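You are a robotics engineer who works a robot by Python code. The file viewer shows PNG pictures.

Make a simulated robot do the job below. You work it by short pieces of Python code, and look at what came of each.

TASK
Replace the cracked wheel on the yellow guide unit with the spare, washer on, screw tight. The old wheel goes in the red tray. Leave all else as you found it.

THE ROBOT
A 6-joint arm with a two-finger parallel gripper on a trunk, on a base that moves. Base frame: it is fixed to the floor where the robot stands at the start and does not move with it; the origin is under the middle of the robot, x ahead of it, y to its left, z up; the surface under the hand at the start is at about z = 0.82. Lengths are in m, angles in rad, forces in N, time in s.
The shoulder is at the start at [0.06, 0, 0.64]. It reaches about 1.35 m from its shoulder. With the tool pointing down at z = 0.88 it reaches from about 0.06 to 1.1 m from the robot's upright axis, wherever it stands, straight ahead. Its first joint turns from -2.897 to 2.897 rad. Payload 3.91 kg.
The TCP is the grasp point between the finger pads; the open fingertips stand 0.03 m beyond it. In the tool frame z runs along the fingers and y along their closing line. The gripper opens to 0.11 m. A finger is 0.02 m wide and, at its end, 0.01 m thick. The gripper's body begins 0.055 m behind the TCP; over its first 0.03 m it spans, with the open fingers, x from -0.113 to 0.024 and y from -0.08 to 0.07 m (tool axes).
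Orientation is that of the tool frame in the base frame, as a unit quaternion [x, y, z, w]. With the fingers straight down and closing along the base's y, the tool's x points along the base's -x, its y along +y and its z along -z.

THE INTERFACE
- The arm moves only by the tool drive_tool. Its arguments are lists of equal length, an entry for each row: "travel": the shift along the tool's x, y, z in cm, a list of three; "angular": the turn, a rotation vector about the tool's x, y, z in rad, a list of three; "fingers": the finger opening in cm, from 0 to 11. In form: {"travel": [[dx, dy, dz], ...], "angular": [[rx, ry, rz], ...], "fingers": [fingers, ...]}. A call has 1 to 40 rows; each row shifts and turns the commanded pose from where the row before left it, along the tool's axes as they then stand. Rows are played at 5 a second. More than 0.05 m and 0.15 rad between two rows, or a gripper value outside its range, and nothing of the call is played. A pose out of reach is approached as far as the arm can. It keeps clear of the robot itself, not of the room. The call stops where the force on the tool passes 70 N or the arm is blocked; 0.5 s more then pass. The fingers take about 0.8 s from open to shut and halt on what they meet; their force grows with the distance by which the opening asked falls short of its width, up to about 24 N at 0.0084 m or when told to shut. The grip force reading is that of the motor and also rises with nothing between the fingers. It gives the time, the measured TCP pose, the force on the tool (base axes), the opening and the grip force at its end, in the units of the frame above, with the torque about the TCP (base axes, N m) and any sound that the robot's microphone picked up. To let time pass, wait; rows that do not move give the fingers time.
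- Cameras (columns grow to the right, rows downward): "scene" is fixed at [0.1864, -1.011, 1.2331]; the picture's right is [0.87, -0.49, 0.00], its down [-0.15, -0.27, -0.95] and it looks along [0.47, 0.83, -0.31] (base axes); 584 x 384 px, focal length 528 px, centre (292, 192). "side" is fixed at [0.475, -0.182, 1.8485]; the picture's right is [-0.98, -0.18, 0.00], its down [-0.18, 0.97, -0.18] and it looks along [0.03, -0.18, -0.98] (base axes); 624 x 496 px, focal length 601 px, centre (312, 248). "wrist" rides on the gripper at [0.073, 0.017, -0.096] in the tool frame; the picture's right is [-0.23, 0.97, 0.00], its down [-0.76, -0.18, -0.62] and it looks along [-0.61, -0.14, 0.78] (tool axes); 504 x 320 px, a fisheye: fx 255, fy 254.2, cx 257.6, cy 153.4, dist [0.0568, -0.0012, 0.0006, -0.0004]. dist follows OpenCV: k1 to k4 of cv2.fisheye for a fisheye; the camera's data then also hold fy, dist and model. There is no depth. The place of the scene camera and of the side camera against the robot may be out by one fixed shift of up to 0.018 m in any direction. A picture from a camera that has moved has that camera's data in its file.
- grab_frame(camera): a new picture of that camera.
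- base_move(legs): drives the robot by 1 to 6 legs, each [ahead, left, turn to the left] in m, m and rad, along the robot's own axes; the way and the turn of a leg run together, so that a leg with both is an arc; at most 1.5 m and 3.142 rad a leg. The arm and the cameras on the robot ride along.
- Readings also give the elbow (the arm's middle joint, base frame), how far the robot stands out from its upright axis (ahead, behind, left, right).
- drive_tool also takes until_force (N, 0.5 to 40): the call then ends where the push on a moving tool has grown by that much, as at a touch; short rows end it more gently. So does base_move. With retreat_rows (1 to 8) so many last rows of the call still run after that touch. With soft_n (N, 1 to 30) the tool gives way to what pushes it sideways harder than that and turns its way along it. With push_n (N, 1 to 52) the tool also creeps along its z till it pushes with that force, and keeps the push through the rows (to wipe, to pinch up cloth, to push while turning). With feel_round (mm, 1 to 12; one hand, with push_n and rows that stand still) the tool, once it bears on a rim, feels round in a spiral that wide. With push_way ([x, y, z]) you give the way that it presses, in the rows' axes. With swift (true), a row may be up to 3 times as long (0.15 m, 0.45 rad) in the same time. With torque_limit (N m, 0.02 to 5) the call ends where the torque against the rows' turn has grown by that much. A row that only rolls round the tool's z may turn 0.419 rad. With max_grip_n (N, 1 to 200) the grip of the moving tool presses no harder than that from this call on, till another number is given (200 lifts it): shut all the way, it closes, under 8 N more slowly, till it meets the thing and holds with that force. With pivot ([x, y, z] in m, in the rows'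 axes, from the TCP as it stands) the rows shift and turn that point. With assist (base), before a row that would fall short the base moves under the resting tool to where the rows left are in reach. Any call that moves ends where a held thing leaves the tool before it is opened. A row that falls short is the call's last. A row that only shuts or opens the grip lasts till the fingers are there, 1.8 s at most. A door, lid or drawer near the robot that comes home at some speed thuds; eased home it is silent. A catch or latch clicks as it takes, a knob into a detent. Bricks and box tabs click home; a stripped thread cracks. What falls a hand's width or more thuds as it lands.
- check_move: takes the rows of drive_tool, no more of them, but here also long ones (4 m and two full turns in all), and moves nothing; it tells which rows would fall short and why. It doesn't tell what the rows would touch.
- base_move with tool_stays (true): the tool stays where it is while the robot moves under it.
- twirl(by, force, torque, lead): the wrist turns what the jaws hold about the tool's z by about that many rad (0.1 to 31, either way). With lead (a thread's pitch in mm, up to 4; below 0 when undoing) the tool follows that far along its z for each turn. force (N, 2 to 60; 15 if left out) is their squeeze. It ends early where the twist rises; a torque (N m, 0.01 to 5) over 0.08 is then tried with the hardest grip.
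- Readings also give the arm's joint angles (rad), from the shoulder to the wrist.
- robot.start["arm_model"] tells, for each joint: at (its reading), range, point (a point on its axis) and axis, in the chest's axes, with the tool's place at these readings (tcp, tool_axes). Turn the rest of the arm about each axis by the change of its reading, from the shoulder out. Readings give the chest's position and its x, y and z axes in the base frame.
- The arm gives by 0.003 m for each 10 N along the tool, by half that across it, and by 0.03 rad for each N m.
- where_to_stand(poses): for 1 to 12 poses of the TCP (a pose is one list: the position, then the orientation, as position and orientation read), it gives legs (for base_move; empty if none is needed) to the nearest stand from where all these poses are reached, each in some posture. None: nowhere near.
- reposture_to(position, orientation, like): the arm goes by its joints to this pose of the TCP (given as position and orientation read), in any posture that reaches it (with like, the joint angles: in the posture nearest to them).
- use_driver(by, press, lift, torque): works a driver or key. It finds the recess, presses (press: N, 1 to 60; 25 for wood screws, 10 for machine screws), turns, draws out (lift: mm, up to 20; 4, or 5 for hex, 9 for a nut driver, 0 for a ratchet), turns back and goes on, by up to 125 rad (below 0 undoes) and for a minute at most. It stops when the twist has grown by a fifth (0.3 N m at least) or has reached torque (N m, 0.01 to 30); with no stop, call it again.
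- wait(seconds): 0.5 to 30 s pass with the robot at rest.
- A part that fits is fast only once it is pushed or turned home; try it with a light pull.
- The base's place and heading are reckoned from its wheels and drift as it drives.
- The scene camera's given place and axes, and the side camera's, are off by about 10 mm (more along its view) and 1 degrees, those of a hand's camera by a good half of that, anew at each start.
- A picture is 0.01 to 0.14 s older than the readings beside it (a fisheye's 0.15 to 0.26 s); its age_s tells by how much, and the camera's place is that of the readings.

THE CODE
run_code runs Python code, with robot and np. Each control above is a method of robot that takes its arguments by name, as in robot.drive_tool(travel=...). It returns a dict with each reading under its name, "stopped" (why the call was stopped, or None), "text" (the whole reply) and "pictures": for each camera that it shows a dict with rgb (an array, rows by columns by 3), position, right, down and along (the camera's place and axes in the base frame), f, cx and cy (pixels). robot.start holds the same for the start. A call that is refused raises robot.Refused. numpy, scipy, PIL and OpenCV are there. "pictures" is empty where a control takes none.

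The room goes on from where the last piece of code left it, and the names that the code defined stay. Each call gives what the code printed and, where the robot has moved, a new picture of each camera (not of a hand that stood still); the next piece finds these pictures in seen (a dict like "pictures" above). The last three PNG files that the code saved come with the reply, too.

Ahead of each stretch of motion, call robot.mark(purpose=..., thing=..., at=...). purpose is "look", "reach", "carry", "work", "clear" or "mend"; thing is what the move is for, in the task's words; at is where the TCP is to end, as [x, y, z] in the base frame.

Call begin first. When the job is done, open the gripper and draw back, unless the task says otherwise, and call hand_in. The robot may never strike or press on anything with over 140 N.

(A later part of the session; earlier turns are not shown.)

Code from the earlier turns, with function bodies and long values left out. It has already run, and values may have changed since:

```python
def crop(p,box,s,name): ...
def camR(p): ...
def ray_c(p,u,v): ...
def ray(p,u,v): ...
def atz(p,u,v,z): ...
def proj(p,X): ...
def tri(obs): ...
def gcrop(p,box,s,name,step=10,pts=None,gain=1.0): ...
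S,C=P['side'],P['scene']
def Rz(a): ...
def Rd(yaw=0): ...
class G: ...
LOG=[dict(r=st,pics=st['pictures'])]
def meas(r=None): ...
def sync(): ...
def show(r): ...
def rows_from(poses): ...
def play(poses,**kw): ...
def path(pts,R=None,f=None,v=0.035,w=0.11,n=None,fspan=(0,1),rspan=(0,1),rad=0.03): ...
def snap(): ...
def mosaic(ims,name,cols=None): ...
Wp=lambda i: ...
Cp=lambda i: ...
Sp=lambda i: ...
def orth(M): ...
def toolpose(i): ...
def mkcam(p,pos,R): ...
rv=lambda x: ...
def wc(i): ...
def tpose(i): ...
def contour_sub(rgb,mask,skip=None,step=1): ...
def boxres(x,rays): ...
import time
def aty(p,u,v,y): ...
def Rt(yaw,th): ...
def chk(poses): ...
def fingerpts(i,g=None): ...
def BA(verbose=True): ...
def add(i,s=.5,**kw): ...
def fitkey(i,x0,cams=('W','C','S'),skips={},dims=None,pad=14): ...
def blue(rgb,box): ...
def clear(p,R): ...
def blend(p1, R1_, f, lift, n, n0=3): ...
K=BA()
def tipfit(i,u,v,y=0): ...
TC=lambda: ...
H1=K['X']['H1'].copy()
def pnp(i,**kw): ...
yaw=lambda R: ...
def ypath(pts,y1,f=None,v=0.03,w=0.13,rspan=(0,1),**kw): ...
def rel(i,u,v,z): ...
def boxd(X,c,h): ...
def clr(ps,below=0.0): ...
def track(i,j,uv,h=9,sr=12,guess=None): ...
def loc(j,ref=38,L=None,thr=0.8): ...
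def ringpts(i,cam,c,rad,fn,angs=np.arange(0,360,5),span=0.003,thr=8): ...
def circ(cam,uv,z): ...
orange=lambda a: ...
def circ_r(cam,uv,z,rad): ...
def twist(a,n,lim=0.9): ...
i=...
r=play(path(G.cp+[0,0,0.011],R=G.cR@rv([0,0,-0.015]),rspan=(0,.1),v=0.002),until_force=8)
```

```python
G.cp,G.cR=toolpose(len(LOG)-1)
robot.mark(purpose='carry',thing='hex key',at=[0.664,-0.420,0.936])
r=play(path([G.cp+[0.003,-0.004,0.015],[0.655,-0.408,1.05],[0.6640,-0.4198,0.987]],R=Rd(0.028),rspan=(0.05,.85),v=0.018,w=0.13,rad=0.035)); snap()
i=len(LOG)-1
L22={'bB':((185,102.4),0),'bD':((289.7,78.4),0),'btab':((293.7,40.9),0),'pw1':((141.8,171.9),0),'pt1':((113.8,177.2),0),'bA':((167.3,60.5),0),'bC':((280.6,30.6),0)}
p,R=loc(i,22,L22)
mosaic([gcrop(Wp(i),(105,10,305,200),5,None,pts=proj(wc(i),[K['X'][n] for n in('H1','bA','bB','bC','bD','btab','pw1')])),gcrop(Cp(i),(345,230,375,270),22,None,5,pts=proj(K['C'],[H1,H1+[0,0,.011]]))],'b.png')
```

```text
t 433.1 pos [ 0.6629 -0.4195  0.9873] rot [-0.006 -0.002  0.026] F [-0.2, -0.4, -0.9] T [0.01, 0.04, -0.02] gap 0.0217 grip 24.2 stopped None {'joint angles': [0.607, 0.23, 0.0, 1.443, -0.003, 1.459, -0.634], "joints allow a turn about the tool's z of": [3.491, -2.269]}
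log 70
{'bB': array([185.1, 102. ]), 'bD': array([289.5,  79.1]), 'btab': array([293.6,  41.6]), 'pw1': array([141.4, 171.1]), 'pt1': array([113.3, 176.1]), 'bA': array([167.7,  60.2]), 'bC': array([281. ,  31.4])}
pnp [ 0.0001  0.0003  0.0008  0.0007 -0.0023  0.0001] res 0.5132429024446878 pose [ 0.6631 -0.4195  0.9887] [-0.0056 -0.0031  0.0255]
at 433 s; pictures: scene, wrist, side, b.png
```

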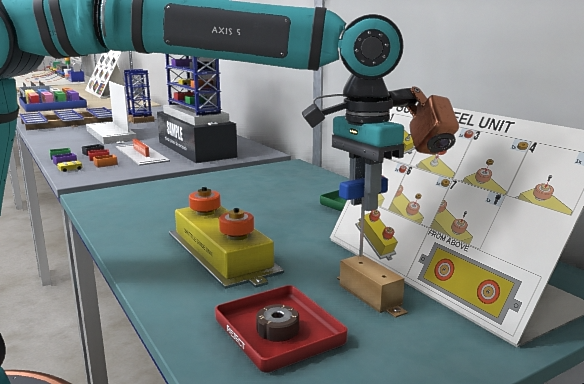

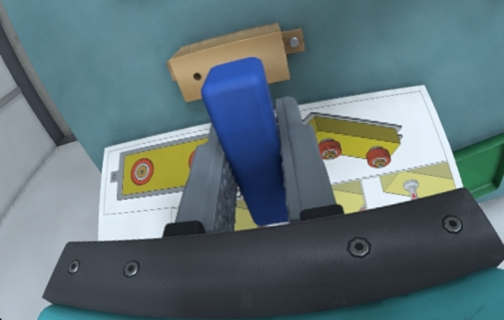

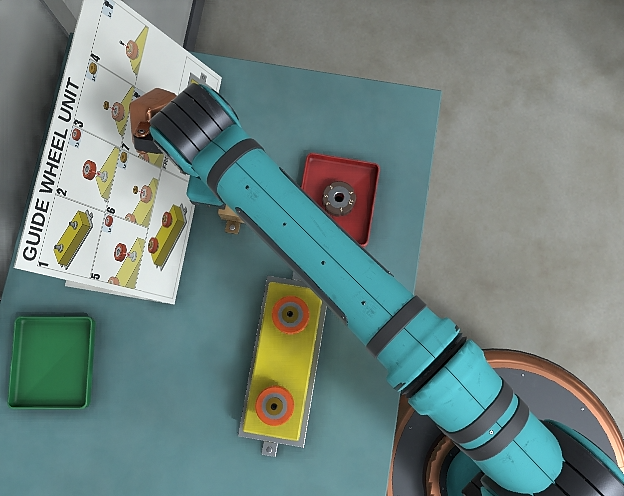

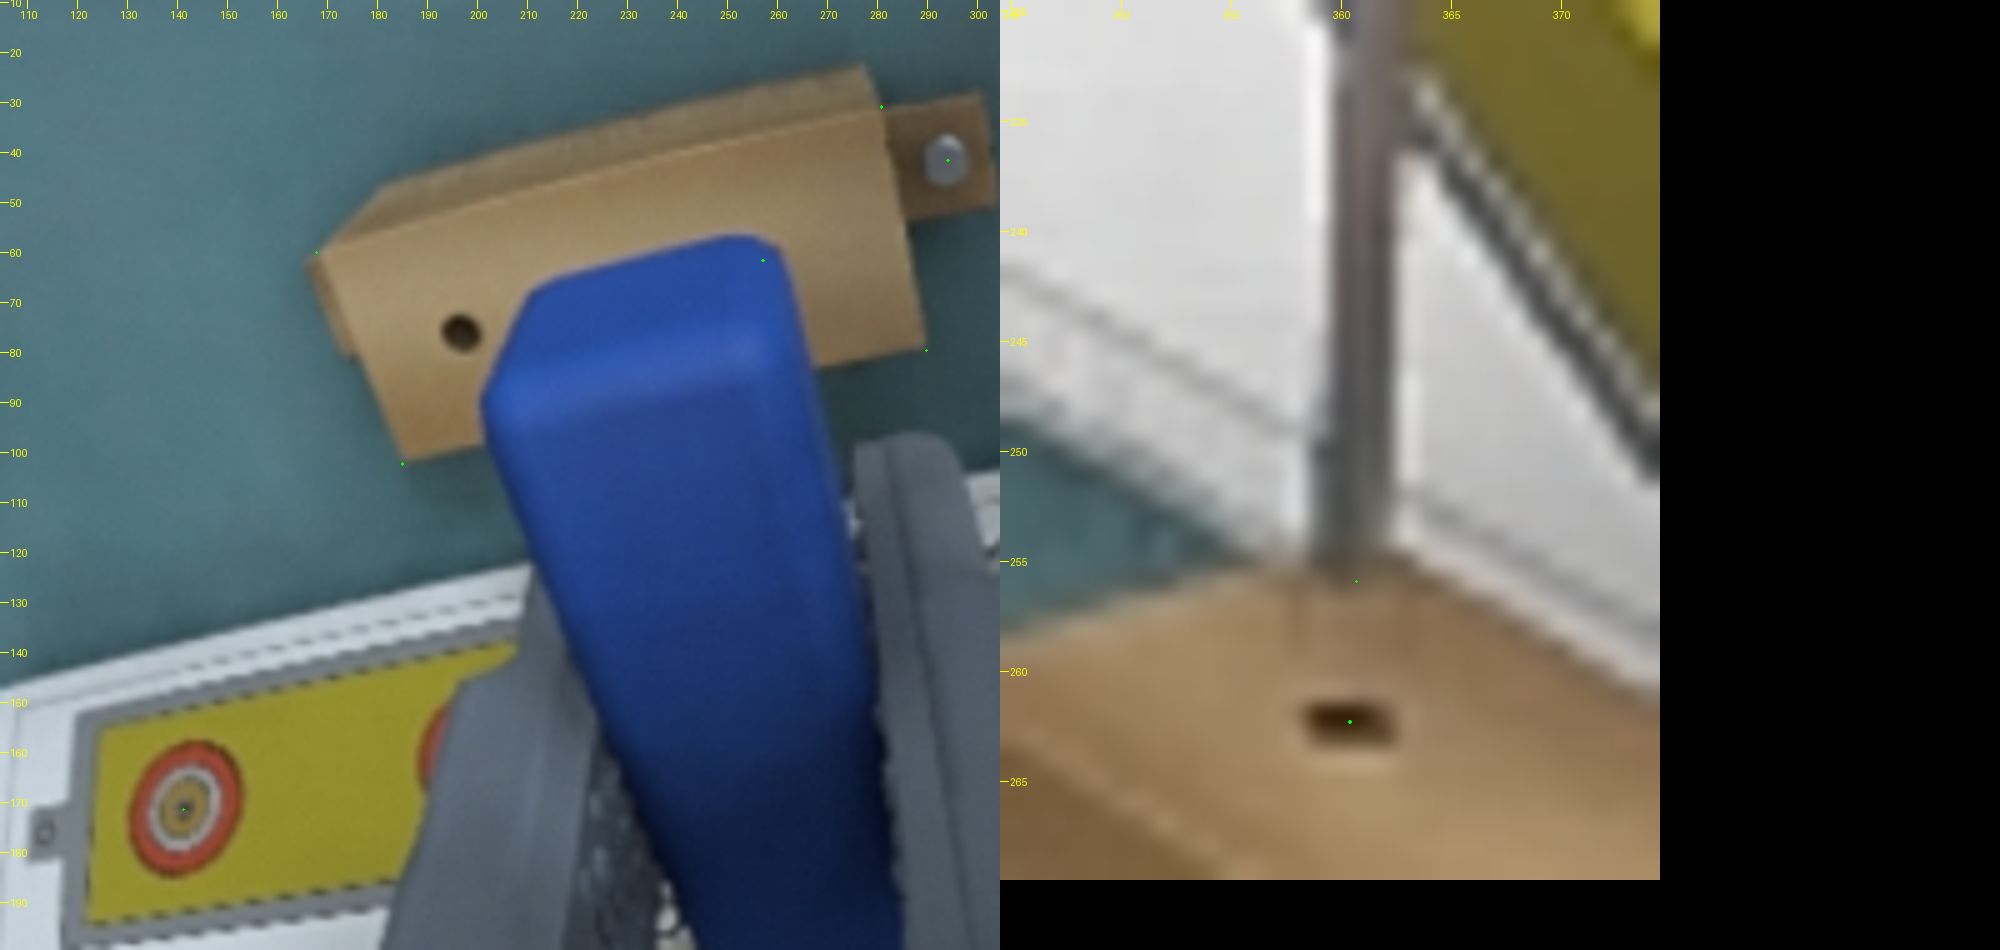

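```python
tt=tipfit(i,360.4,255.4);tw=p+R@tt;d=H1-tw;print(tt,d);assert np.abs(d[:2]).max()<.002
q=G.cp+[d[0],d[1],0]
r=play(path([q+[0,0,-0.007],q+[0,0,d[2]-0.040]],v=0.005,rad=0.002),until_force=4)
assert r['position'][2]<0.94
robot.mark(purpose='clear',thing='hex key',at=[0.635,-0.42,1.08])
a=[(G.cp,G.cR,2.6),(G.cp,G.cR,4.0),(G.cp,G.cR,5)];G.f=5
b=path([G.cp+[0,0,0.09],[0.635,-0.42,1.08]],f=9,fspan=(0.2,1),v=0.025)
r=play(a+b);time.sleep(1);snap()
mosaic([gcrop(C,(160,170,420,380),3,None,50),gcrop(Cp(-1),(160,170,420,380),3,None,50)],'a.png')
gcrop(Cp(-1),(175,175,275,255),10,'b.png')
```

```text
[0.0012 0.     0.1127] [ 0.001   0.0004 -0.0123]
t 436.1 pos [ 0.6639 -0.4193  0.9352] rot [-0.006 -0.002  0.026] F [0.3, -0.9, -0.8] T [0.02, 0.01, -0.01] gap 0.0217 grip 23.8 stopped None {'joint angles': [0.606, 0.237, 0.0, 1.529, -0.003, 1.367, -0.632], "joints allow a turn about the tool's z of": [3.491, -2.269]}
t 439.7 pos [ 0.6348 -0.4198  1.0808] rot [0.    0.002 0.028] F [-0.4, -1.0, -0.1] T [0.03, 0.02, 0.01] gap 0.0915 grip 0.0 stopped None {'joint angles': [0.632, 0.201, 0.0, 1.312, 0.0, 1.625, -0.658], "joints allow a turn about the tool's z of": [3.665, -2.269]}
log 71
at 440 s; pictures: scene, wrist, side, a.png, b.png
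```

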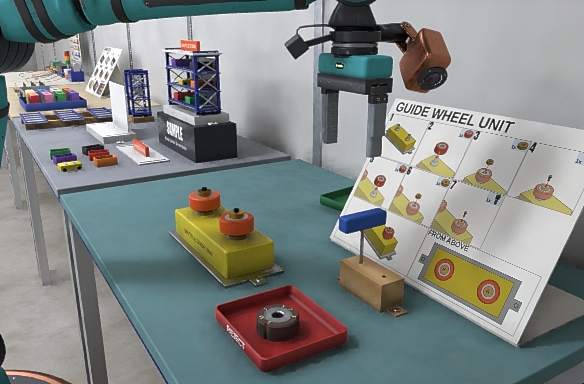

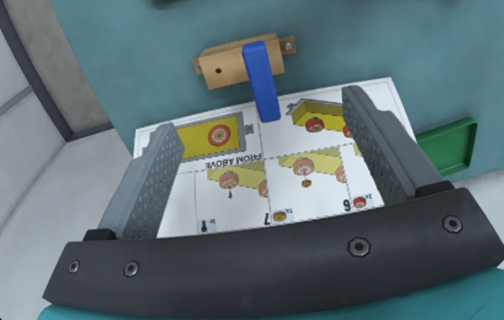

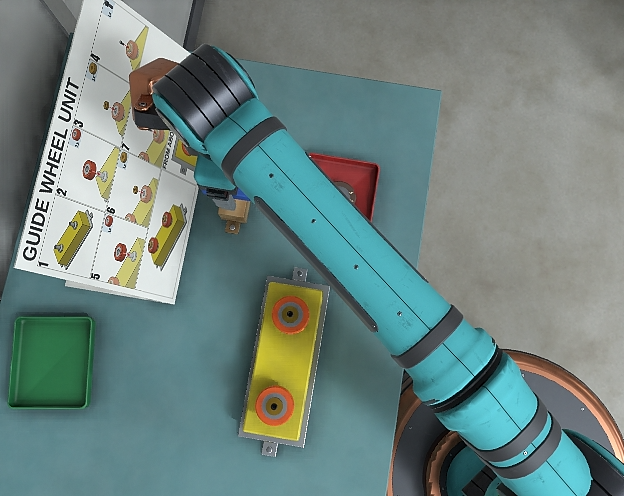

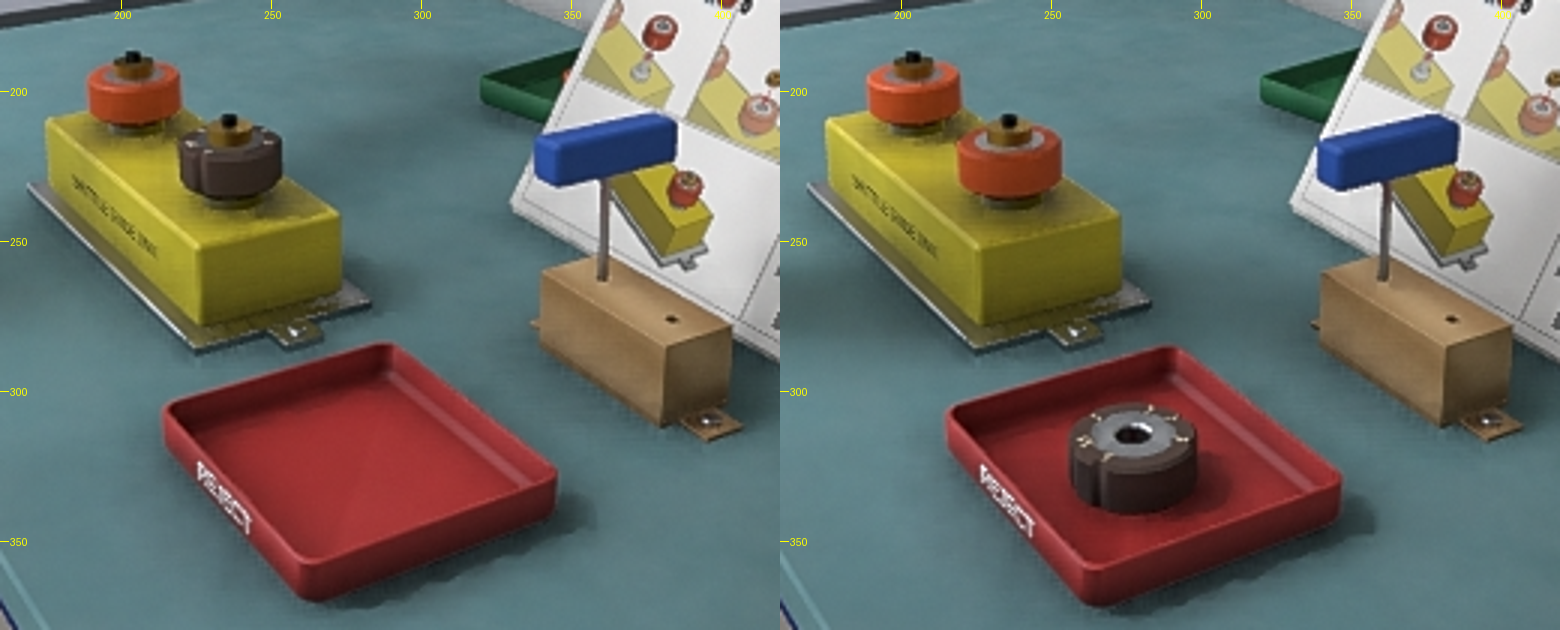

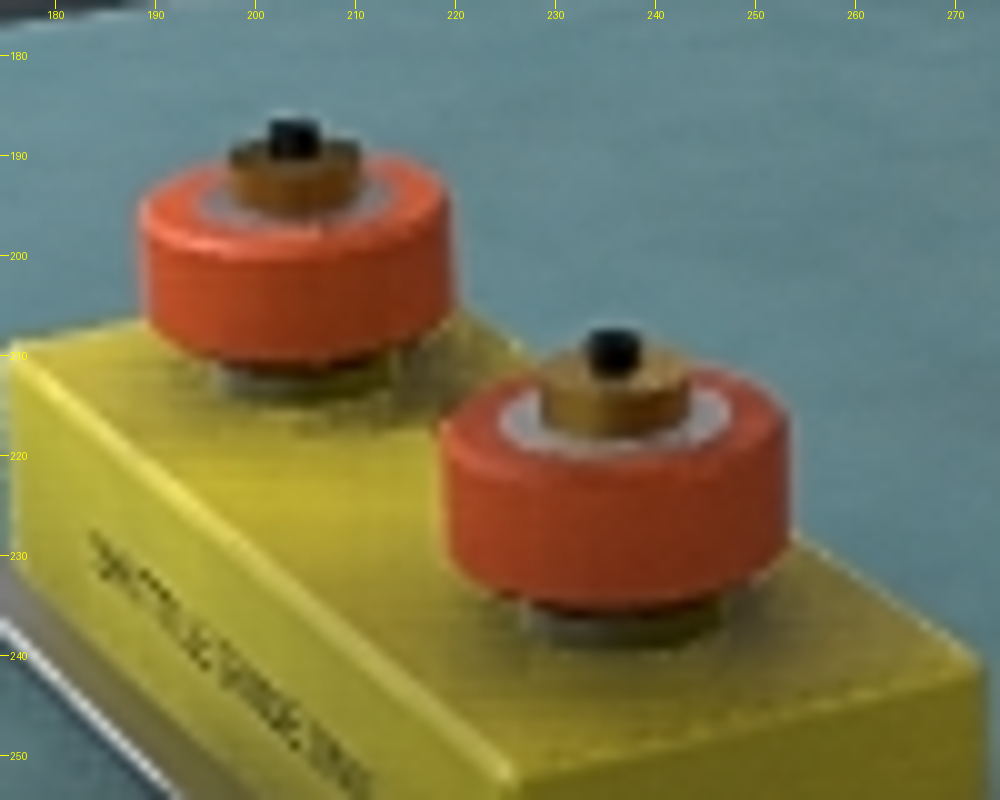

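Request:
hand_in()

```text
Handed in.
```

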